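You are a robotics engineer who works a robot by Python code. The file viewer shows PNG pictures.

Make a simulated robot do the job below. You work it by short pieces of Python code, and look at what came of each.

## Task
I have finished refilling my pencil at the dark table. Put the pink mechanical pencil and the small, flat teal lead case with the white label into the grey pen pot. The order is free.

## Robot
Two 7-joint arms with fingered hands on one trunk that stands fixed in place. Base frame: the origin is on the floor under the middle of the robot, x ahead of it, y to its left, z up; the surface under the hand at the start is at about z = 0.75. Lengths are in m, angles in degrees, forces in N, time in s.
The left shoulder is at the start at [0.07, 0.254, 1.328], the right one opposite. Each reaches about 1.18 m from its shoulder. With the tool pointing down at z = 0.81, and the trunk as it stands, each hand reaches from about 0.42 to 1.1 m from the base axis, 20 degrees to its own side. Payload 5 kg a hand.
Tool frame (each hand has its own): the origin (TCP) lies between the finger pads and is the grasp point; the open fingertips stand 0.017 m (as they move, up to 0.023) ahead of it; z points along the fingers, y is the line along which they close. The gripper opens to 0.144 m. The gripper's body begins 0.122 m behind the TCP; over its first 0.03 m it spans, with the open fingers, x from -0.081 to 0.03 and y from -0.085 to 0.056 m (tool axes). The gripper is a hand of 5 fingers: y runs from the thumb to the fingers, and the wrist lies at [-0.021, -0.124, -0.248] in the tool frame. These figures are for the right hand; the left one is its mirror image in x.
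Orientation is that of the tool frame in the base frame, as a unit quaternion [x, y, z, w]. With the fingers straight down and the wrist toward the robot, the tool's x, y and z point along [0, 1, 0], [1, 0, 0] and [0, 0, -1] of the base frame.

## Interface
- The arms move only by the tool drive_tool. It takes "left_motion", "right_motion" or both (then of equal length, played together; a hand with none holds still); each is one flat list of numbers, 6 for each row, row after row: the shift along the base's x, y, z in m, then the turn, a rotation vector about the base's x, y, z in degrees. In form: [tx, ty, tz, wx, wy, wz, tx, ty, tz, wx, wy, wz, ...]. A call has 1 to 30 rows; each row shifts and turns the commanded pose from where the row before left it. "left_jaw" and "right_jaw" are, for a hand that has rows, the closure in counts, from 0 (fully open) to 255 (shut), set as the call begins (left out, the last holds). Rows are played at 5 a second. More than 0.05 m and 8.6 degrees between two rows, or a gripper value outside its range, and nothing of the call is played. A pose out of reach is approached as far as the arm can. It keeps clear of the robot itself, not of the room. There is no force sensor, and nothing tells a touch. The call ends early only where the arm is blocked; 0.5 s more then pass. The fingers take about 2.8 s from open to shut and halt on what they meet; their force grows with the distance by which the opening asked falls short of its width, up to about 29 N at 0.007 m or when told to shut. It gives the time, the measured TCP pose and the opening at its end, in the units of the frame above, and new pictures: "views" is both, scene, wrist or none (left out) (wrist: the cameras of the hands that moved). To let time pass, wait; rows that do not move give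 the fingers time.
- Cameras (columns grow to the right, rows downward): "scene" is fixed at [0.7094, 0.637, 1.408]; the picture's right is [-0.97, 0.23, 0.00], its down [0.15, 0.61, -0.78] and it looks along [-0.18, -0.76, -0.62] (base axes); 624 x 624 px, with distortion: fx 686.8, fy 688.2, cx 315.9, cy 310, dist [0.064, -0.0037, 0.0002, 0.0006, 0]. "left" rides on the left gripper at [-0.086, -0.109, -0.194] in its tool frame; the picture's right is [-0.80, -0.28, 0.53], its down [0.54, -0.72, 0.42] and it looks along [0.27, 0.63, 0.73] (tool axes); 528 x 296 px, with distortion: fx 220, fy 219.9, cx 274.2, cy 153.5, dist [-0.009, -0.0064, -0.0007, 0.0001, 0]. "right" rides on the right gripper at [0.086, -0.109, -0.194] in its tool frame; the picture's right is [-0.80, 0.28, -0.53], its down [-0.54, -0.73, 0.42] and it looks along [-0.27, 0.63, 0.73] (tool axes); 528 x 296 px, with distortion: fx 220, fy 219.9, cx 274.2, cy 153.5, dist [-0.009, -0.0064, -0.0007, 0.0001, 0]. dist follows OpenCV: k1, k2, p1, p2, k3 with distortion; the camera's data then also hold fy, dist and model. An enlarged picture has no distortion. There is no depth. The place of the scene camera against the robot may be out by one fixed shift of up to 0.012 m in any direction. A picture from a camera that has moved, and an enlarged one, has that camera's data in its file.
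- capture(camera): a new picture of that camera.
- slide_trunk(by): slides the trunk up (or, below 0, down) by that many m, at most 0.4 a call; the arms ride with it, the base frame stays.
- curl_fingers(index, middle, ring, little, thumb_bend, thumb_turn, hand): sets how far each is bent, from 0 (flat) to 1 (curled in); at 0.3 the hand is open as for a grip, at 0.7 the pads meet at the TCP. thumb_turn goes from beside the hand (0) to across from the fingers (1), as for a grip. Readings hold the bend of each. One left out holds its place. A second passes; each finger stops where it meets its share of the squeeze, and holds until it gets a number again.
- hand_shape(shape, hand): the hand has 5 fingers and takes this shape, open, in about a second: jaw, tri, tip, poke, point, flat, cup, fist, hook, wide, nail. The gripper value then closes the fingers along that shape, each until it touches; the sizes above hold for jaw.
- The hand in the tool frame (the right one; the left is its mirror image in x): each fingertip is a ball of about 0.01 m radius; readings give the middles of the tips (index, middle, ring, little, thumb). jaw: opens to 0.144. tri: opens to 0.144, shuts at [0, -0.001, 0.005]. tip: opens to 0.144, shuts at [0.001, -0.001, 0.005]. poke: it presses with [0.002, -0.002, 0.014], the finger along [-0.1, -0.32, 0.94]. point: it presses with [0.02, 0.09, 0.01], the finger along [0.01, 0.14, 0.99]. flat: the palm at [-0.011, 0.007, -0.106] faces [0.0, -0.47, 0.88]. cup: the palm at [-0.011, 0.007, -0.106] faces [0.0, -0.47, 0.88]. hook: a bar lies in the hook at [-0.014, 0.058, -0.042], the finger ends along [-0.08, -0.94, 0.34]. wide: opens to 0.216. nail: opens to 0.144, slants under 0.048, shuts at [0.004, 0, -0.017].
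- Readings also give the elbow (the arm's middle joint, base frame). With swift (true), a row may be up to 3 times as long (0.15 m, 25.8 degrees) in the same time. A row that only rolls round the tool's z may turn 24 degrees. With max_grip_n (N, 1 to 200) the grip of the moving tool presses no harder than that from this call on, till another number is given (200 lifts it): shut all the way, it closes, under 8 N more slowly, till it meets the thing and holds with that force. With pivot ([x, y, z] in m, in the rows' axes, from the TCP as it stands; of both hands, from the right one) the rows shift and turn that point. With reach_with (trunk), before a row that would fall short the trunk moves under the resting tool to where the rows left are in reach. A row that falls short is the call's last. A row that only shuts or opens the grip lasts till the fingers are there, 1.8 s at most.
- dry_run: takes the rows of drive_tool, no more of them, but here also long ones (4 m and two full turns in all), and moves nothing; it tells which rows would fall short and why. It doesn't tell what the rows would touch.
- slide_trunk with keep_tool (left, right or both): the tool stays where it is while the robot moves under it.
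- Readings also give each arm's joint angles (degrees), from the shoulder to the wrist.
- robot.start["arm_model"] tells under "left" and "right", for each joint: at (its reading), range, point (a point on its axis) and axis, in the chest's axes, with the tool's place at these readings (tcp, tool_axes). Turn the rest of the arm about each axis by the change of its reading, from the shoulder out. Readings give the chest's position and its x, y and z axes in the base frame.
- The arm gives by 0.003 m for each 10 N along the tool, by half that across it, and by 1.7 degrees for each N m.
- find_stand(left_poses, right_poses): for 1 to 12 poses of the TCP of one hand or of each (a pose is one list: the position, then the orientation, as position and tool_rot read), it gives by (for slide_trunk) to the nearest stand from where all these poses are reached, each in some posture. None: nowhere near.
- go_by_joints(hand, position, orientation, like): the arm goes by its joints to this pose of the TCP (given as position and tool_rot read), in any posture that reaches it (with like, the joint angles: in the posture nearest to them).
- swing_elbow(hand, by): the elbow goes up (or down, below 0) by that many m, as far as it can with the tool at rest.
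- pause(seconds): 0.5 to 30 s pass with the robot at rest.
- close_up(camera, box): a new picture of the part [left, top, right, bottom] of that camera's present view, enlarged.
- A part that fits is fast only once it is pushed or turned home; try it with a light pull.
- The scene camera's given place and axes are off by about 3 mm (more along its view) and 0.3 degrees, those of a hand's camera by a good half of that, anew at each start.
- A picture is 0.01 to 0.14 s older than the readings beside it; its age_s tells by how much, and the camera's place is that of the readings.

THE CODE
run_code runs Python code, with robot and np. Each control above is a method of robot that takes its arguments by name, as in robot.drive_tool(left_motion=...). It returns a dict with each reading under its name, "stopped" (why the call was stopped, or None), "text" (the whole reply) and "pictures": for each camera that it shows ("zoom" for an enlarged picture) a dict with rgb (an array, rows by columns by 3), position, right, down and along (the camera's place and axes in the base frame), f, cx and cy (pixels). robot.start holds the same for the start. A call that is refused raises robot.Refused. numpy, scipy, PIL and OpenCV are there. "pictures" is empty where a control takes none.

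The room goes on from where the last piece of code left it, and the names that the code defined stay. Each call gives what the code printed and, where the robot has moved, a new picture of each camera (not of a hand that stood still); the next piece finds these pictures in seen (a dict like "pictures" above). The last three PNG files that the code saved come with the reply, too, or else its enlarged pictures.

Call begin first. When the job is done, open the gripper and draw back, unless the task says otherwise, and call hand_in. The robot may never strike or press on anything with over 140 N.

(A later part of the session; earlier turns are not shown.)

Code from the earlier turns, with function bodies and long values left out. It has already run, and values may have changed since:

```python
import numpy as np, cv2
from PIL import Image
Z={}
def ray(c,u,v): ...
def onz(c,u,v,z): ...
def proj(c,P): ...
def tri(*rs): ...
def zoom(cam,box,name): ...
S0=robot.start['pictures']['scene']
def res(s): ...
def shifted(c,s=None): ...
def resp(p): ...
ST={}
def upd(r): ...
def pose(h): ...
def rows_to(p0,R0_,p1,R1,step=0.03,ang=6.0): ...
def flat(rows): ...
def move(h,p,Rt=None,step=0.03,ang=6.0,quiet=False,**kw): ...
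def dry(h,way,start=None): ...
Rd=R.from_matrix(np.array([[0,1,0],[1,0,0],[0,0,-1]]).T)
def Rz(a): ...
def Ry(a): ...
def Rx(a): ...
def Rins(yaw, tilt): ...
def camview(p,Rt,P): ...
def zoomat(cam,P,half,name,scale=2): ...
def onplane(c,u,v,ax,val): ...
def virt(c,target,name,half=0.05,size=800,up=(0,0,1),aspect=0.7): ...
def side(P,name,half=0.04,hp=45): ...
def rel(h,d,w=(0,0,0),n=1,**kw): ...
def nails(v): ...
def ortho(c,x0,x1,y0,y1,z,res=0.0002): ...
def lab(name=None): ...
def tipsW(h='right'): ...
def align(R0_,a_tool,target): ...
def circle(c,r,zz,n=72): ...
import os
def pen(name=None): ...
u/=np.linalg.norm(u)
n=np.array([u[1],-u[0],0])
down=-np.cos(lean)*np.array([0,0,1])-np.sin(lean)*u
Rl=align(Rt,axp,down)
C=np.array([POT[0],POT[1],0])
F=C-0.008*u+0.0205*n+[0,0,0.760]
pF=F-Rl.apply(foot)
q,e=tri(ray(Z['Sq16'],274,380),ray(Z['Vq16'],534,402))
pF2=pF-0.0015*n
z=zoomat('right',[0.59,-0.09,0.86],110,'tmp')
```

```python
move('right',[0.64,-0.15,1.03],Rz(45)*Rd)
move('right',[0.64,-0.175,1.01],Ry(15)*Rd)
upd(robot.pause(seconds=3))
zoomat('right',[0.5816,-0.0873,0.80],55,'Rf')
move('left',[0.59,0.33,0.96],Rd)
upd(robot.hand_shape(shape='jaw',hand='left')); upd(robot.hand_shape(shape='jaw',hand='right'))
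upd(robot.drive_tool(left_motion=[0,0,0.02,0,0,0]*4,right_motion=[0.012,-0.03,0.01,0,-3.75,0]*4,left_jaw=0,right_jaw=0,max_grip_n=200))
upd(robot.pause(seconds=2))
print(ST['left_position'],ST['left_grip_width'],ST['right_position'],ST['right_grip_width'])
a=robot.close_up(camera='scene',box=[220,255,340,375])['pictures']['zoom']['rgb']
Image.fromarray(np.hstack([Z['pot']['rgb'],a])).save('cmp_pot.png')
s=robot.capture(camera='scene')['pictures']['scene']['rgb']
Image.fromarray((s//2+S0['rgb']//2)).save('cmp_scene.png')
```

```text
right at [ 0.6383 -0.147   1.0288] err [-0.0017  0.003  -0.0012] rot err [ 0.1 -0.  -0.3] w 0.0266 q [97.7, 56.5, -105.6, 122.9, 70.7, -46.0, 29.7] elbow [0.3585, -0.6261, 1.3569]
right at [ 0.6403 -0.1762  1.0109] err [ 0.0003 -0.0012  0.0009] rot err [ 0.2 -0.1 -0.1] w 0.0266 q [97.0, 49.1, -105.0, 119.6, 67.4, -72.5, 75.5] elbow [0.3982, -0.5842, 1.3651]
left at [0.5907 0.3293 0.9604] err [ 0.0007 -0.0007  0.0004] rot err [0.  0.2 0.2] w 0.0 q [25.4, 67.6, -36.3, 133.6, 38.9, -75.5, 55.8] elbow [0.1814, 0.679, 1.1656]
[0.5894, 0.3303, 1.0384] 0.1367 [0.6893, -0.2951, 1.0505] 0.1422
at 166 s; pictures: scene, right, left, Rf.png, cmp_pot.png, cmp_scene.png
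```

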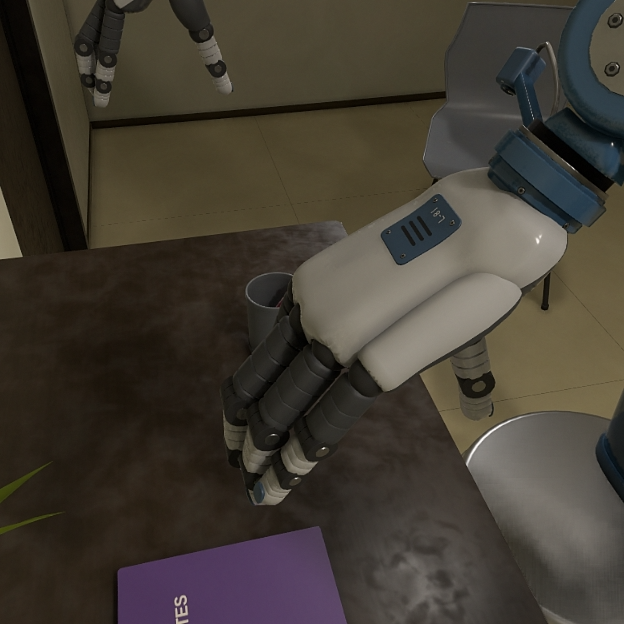

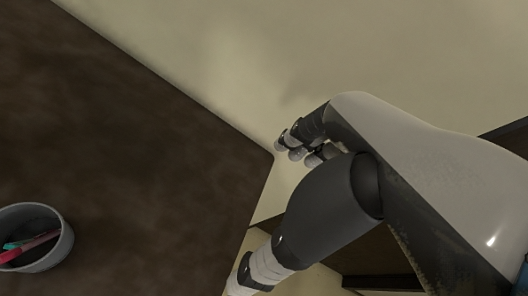

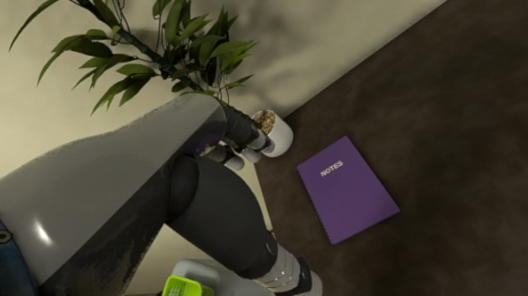

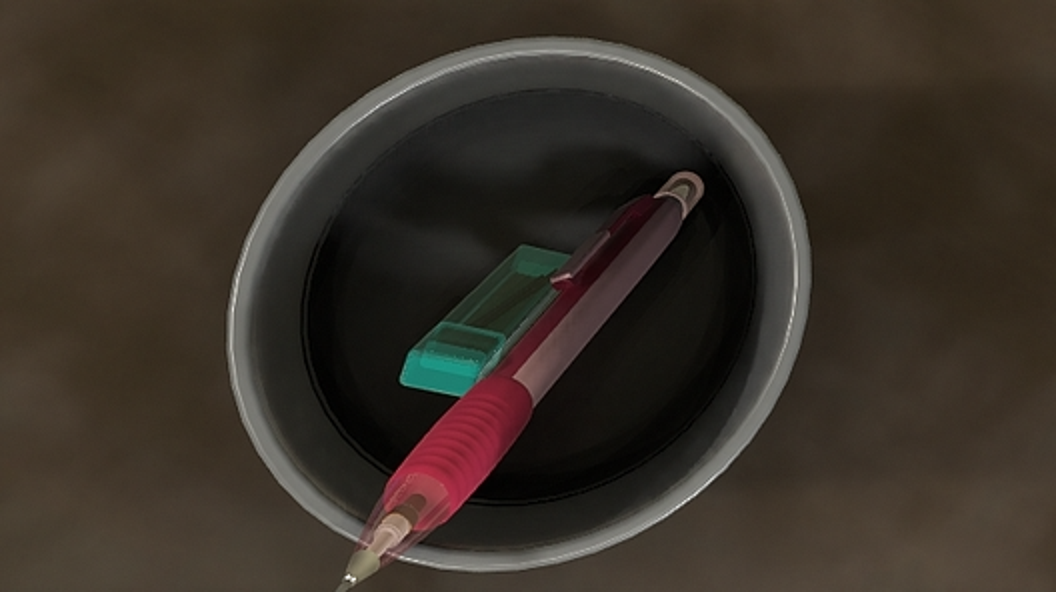

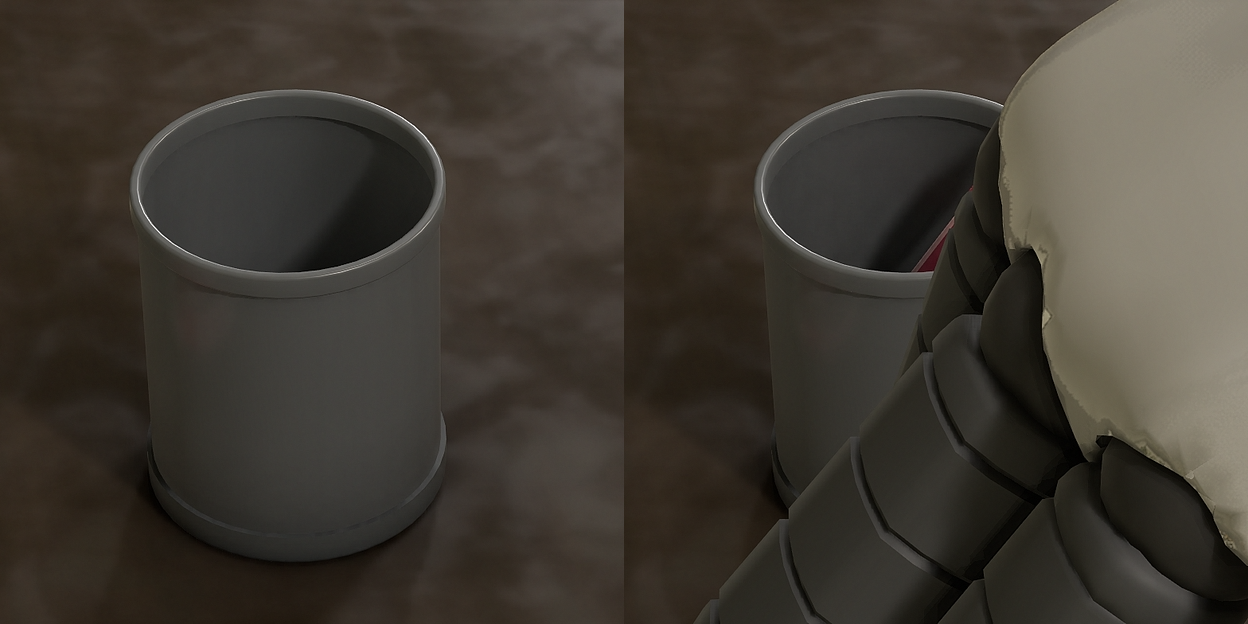

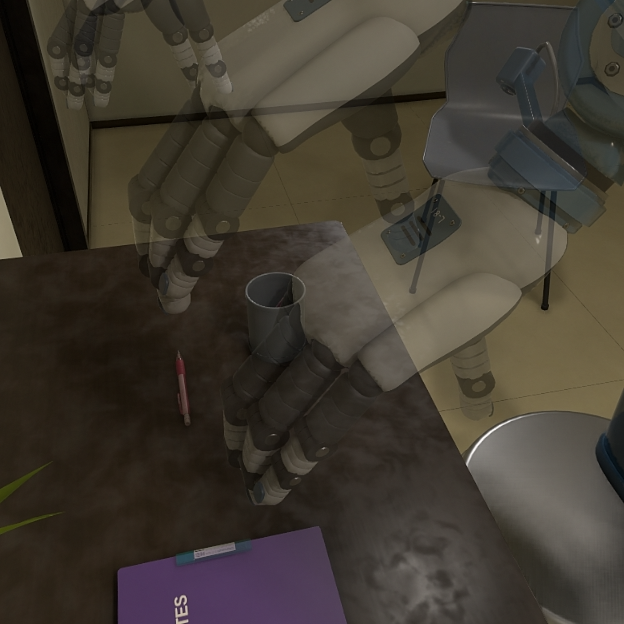

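```python
a=zoomat('right',[0.5816,-0.0873,0.80],55,'Rf1')['rgb'].astype(float)
upd(robot.pause(seconds=6))
b=zoomat('right',[0.5816,-0.0873,0.80],55,'Rf2')['rgb'].astype(float)
d=np.abs(cv2.GaussianBlur(a,(0,0),2)-cv2.GaussianBlur(b,(0,0),2)); print(d.mean(),d.max())
```

```text
1.8157911745281607 6.837860780942805
at 176 s; pictures: scene, Rf1.png, Rf2.png
```

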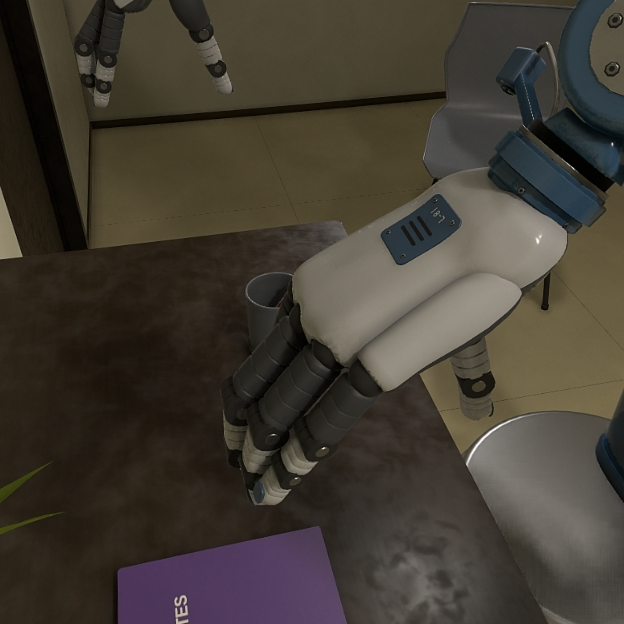

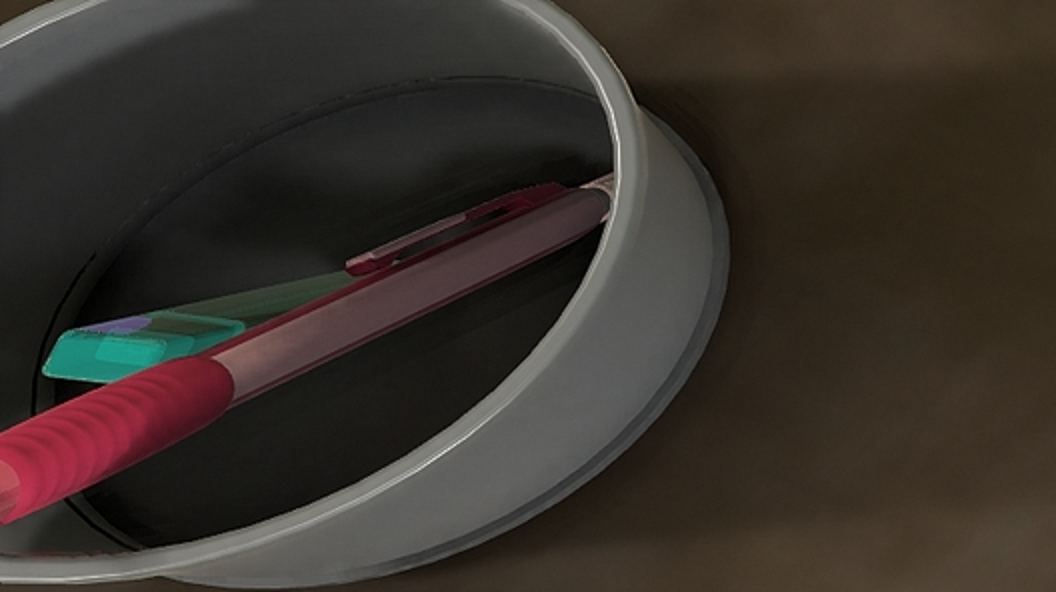

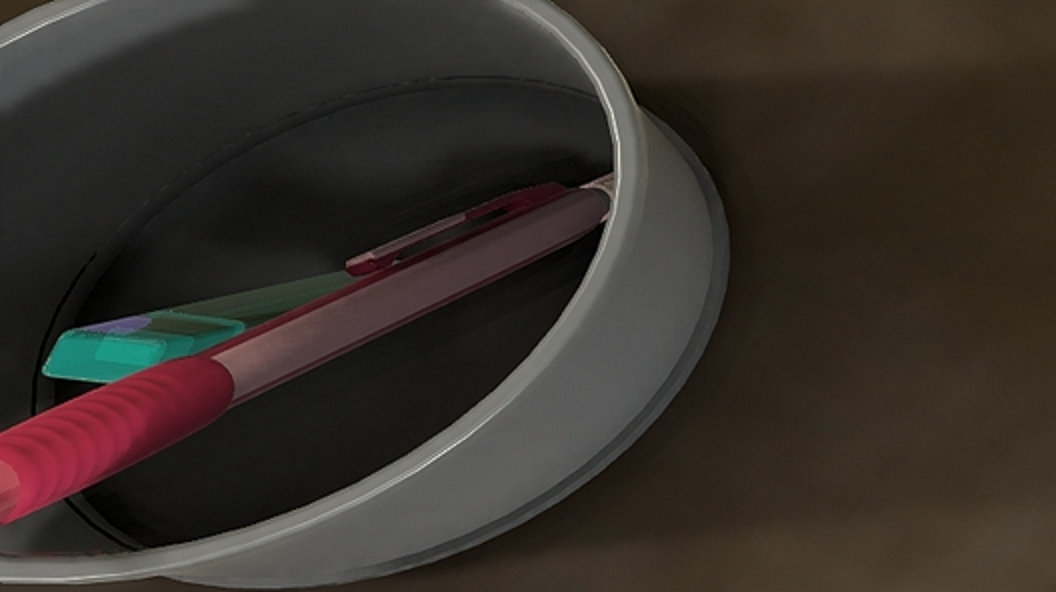

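Request:
hand_in()

```text
Handed in.
```

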